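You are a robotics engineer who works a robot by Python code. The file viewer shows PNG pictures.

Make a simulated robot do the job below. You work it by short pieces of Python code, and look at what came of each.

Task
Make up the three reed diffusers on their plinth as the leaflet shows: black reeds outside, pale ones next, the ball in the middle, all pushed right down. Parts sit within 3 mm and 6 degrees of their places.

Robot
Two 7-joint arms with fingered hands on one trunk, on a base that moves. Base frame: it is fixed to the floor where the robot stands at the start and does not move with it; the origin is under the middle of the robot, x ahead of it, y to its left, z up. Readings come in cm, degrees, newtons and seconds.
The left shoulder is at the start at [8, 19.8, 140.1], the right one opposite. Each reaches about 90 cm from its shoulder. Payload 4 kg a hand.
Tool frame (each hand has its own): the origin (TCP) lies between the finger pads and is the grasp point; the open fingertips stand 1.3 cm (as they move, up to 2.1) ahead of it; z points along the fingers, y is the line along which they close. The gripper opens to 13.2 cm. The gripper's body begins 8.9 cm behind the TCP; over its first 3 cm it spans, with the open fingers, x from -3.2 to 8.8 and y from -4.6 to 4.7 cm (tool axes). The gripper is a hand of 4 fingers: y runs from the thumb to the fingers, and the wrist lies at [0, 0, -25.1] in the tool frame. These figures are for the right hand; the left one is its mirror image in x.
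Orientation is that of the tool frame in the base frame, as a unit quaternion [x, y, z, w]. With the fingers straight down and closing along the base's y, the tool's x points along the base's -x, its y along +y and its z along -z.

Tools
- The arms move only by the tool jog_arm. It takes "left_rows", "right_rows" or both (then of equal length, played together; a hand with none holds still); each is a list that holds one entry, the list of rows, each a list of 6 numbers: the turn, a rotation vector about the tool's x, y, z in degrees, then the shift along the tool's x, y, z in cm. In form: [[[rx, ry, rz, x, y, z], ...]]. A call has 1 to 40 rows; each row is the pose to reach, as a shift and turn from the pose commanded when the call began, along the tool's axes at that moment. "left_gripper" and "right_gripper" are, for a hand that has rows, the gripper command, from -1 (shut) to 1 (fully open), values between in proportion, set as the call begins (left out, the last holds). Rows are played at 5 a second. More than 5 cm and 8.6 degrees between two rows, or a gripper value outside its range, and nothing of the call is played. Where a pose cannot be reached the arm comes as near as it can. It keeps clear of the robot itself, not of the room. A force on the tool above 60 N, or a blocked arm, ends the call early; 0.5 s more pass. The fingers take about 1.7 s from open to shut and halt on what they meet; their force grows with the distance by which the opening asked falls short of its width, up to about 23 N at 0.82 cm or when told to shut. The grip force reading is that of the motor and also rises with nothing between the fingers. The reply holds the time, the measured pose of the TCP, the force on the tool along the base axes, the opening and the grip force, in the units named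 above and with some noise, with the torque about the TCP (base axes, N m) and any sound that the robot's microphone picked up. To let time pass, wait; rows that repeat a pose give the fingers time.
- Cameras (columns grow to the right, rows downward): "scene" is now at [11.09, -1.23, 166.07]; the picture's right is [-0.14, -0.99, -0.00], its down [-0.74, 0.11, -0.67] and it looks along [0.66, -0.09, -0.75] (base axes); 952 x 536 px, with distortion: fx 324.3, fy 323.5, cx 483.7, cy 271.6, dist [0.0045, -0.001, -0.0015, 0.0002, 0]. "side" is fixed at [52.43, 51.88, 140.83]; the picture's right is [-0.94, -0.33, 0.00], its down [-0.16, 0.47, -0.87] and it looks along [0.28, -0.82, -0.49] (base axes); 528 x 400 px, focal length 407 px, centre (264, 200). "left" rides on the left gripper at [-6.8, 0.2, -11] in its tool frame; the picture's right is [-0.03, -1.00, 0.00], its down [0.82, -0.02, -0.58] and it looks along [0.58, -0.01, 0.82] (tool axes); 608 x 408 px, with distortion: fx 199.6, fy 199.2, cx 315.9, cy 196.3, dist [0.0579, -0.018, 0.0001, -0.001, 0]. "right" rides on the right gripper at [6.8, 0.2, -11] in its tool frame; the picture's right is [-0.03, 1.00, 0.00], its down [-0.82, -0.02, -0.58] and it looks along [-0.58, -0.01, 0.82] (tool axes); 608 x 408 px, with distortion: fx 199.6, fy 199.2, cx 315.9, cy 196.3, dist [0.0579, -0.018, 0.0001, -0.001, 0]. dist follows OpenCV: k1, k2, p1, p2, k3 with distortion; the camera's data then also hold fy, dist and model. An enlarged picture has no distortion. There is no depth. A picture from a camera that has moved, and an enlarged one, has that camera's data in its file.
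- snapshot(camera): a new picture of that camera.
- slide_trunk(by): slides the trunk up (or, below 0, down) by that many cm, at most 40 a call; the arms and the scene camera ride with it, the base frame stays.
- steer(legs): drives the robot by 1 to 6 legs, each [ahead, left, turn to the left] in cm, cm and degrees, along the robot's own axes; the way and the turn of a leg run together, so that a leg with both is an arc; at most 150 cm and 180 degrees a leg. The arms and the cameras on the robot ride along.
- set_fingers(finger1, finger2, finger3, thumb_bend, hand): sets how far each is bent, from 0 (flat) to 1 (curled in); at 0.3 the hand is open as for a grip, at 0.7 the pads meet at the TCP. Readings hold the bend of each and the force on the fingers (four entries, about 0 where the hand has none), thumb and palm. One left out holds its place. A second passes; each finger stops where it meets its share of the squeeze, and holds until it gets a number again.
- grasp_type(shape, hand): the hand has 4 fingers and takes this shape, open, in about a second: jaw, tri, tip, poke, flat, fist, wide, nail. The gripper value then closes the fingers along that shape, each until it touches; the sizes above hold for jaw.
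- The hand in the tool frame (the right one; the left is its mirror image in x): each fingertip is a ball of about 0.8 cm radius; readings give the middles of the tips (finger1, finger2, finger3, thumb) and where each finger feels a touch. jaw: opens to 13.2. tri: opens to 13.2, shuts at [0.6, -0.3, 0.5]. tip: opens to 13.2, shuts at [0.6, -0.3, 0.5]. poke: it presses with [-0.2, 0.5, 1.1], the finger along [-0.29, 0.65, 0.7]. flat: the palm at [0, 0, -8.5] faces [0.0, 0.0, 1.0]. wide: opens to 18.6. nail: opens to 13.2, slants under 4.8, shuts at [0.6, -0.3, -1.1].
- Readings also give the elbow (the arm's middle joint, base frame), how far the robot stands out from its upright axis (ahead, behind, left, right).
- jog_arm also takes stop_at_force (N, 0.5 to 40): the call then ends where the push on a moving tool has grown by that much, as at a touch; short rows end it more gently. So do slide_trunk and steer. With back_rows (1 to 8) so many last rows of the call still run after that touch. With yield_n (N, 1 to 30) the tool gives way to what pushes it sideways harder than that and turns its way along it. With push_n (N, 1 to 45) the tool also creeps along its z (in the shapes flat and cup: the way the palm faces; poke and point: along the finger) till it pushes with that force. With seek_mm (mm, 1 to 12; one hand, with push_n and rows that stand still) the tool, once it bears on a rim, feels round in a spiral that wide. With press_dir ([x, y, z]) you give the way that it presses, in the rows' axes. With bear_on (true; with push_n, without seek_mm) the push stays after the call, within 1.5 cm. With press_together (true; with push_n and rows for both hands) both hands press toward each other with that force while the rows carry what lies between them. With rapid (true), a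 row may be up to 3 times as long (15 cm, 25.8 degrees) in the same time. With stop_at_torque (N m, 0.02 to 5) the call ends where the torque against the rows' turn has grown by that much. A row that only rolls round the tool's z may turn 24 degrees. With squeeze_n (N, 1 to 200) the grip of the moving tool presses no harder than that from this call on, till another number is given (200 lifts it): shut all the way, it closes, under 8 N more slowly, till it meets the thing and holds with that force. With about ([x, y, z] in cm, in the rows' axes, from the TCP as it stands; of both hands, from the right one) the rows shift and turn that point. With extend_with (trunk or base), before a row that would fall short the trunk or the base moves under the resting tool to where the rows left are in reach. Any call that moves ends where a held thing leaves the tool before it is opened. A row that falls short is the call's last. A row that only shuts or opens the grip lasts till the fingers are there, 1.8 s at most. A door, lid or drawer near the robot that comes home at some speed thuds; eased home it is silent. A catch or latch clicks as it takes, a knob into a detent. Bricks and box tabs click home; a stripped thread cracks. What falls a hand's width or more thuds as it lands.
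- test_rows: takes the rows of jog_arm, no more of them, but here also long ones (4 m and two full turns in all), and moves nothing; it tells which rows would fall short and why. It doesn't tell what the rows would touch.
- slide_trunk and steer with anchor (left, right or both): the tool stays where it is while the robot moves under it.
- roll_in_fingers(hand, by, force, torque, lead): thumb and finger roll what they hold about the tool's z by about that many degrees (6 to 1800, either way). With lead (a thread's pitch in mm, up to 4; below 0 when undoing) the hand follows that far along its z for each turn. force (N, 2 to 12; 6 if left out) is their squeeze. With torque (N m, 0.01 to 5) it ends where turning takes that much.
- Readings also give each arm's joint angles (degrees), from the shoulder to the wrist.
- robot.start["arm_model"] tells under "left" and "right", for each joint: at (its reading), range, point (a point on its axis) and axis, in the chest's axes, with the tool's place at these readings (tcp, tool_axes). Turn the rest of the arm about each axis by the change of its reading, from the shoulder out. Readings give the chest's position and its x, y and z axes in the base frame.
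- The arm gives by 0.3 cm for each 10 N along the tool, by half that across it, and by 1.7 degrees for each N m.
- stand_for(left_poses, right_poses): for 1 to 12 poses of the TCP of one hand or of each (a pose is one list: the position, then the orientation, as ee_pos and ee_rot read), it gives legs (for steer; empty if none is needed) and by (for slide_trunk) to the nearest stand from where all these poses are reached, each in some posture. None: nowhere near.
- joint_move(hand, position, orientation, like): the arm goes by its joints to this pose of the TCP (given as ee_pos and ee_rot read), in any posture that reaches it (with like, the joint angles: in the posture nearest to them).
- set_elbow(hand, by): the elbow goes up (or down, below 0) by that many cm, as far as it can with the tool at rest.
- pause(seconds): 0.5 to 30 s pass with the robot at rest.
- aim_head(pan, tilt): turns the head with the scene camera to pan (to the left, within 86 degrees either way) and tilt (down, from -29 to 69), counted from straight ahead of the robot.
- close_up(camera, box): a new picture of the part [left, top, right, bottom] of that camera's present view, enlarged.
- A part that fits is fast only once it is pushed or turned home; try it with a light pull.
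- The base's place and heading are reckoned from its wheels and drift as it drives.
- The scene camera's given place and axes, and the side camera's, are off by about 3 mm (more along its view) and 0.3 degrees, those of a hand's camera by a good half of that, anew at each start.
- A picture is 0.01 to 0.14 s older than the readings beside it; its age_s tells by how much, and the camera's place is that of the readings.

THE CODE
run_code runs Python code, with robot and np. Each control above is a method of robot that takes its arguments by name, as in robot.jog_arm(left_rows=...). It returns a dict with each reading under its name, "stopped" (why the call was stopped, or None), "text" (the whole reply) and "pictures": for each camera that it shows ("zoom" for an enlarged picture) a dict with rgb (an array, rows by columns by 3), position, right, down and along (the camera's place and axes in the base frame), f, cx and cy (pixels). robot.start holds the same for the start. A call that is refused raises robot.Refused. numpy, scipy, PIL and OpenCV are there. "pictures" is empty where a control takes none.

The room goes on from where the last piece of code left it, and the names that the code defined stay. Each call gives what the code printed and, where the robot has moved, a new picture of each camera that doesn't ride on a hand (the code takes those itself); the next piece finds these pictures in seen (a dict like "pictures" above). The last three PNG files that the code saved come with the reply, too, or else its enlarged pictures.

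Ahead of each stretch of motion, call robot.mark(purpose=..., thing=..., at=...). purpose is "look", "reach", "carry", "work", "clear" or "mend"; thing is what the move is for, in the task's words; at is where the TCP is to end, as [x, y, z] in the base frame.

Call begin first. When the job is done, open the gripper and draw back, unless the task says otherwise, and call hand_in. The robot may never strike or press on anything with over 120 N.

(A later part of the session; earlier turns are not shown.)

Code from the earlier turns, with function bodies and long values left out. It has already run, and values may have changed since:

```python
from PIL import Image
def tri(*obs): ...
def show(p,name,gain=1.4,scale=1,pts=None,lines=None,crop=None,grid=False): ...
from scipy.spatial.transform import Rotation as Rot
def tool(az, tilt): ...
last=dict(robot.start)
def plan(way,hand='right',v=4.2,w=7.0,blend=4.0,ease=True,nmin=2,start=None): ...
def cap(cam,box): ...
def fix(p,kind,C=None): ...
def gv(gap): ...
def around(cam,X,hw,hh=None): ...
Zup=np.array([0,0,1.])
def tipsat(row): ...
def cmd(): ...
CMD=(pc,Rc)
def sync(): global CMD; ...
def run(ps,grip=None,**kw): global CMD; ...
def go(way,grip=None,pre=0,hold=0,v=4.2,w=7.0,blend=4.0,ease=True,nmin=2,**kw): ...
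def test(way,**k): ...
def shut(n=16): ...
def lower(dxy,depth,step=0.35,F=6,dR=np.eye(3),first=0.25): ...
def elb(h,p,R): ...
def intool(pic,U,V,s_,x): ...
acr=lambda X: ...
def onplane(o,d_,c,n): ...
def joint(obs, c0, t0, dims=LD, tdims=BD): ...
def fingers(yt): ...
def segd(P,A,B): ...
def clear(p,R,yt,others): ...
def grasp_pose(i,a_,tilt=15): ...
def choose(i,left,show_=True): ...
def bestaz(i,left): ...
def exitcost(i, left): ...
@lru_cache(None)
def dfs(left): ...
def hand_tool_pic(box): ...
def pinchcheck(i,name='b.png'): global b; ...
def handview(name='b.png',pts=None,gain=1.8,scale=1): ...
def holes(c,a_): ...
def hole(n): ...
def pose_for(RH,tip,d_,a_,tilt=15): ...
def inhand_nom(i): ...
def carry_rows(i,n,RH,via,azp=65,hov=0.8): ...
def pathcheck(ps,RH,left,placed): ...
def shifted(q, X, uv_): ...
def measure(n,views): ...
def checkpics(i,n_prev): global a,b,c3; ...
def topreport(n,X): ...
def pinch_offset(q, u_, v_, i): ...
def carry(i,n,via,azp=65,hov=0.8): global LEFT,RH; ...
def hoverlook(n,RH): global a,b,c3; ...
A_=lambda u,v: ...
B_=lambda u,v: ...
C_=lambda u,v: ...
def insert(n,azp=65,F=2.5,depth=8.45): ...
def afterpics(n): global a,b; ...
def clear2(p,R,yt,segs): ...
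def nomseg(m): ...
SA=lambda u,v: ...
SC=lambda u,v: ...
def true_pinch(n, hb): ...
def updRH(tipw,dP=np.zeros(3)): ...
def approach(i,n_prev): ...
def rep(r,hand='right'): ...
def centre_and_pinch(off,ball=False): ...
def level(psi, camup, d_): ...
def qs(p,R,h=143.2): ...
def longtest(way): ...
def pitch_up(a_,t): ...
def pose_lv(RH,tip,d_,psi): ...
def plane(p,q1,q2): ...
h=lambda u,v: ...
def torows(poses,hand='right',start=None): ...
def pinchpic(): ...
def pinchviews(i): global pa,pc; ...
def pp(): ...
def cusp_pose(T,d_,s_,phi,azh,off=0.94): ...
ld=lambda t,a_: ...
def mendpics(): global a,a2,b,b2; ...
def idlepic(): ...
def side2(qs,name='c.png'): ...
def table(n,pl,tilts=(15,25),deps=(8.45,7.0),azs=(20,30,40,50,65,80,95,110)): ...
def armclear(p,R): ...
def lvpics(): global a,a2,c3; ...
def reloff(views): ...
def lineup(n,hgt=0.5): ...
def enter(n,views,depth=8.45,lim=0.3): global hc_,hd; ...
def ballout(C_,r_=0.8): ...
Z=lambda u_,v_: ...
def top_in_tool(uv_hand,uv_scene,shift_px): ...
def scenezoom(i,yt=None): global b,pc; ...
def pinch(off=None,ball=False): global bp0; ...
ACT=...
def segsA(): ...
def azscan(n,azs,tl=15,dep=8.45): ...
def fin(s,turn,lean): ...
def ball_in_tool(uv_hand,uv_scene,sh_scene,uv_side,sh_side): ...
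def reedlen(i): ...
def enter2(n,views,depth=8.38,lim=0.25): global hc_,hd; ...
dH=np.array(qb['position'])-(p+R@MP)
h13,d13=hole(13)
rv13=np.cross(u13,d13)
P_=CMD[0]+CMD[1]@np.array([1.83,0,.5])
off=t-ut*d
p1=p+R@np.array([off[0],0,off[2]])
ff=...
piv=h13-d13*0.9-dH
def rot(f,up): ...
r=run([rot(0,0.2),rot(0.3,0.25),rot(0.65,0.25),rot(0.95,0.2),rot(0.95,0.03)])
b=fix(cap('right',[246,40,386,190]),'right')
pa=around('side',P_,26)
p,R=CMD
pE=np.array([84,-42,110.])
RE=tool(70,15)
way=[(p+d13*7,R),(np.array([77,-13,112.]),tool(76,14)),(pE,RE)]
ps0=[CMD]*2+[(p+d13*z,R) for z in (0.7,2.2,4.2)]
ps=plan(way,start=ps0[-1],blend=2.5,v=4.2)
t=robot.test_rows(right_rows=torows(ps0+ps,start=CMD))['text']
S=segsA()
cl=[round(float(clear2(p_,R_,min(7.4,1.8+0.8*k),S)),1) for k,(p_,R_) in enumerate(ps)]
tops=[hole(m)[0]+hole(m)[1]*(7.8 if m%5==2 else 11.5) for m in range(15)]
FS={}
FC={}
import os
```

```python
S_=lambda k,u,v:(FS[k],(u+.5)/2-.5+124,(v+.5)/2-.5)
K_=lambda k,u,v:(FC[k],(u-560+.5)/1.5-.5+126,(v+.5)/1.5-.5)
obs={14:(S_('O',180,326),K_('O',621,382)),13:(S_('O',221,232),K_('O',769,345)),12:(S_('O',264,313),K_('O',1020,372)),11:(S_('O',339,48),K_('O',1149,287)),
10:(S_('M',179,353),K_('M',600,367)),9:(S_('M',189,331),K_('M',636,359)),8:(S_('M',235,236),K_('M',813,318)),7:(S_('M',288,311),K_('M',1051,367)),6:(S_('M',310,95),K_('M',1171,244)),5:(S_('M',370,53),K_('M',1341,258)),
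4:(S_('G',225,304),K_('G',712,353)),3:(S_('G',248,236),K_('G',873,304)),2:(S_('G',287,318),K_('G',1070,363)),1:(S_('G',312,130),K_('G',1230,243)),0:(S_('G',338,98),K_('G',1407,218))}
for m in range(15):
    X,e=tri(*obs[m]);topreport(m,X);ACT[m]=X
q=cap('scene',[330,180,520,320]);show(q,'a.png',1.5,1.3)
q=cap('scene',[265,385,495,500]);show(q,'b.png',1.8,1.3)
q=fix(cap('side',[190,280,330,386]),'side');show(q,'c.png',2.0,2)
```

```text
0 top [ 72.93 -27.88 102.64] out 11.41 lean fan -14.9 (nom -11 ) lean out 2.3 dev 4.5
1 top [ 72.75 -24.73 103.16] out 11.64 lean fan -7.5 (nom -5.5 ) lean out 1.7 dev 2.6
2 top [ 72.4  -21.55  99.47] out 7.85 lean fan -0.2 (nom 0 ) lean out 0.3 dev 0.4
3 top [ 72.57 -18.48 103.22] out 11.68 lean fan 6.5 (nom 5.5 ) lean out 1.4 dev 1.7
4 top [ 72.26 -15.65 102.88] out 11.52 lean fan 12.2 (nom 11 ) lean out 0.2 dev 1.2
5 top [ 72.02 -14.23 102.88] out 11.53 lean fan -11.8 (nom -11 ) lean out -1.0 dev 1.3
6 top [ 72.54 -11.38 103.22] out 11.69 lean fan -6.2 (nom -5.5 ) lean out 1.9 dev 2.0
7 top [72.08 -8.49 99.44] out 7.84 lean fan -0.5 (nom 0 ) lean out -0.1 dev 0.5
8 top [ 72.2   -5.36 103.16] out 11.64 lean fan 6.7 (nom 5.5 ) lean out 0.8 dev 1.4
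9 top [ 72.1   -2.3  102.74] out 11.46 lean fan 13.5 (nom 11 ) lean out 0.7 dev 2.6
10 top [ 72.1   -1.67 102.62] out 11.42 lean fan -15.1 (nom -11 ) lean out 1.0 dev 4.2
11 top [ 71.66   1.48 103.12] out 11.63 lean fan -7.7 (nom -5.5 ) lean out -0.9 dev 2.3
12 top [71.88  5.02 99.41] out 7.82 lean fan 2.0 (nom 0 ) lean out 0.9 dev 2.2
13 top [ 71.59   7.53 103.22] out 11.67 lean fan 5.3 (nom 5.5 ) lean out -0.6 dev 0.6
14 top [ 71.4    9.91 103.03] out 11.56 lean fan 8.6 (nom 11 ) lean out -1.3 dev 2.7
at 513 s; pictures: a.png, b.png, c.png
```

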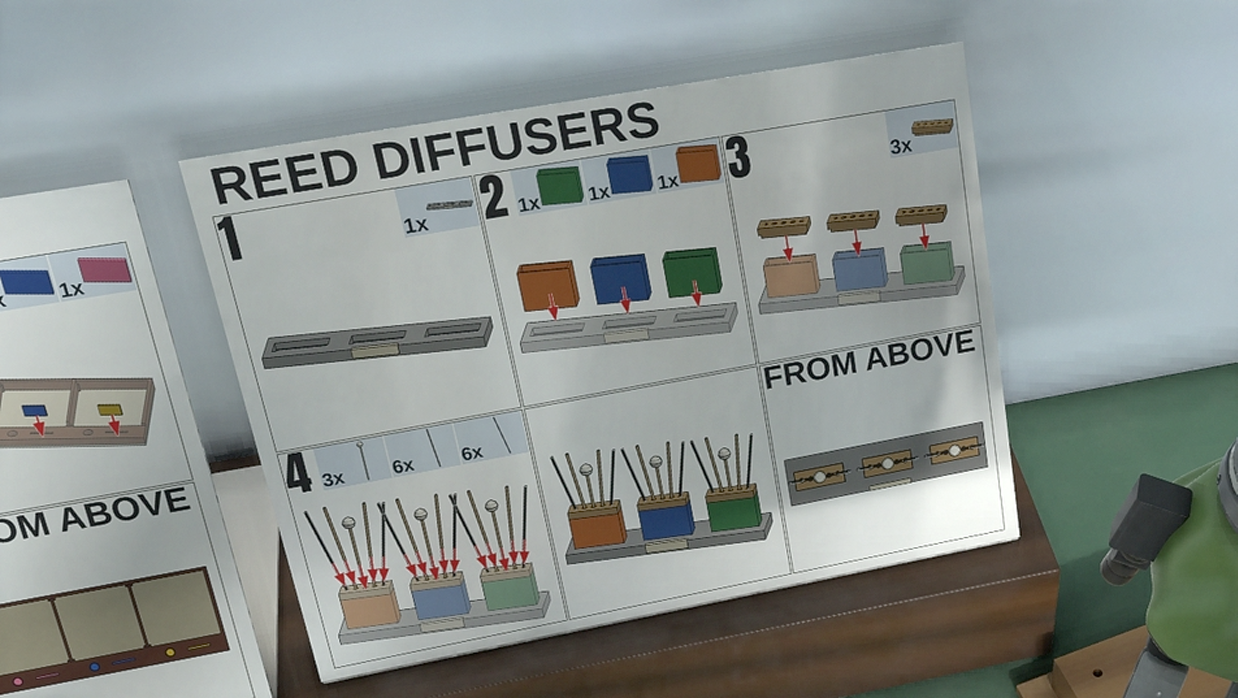

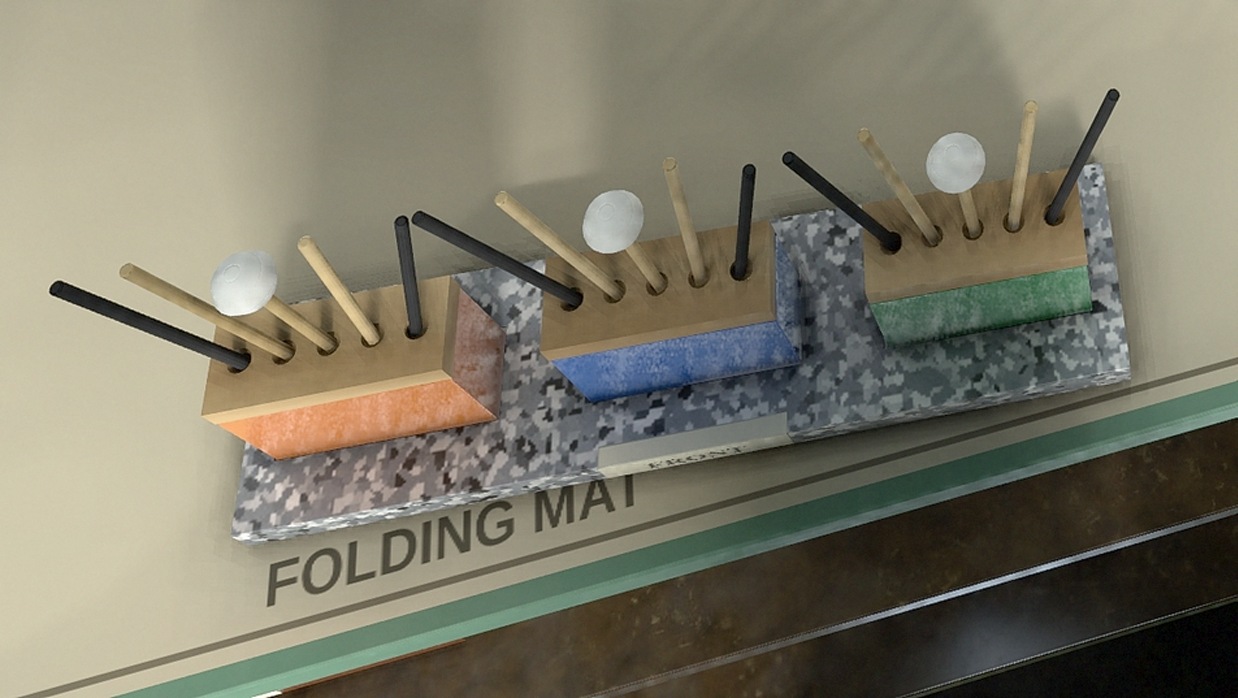

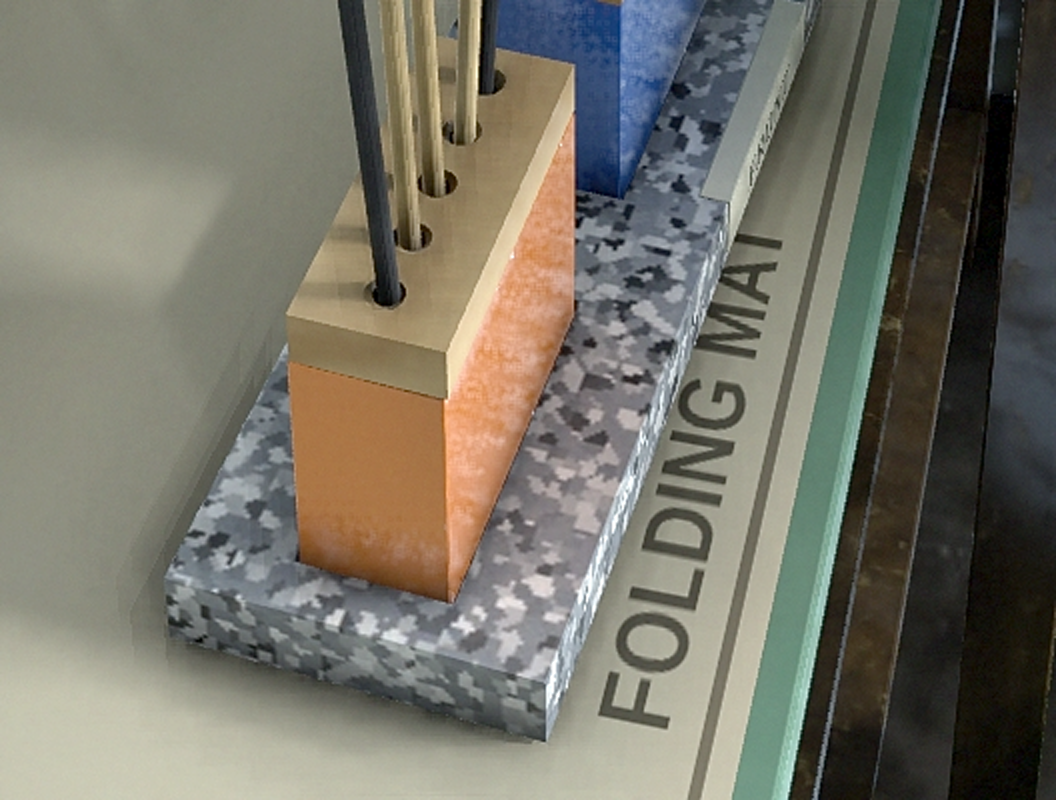

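Request:
hand_in()

```text
Handed in.
```

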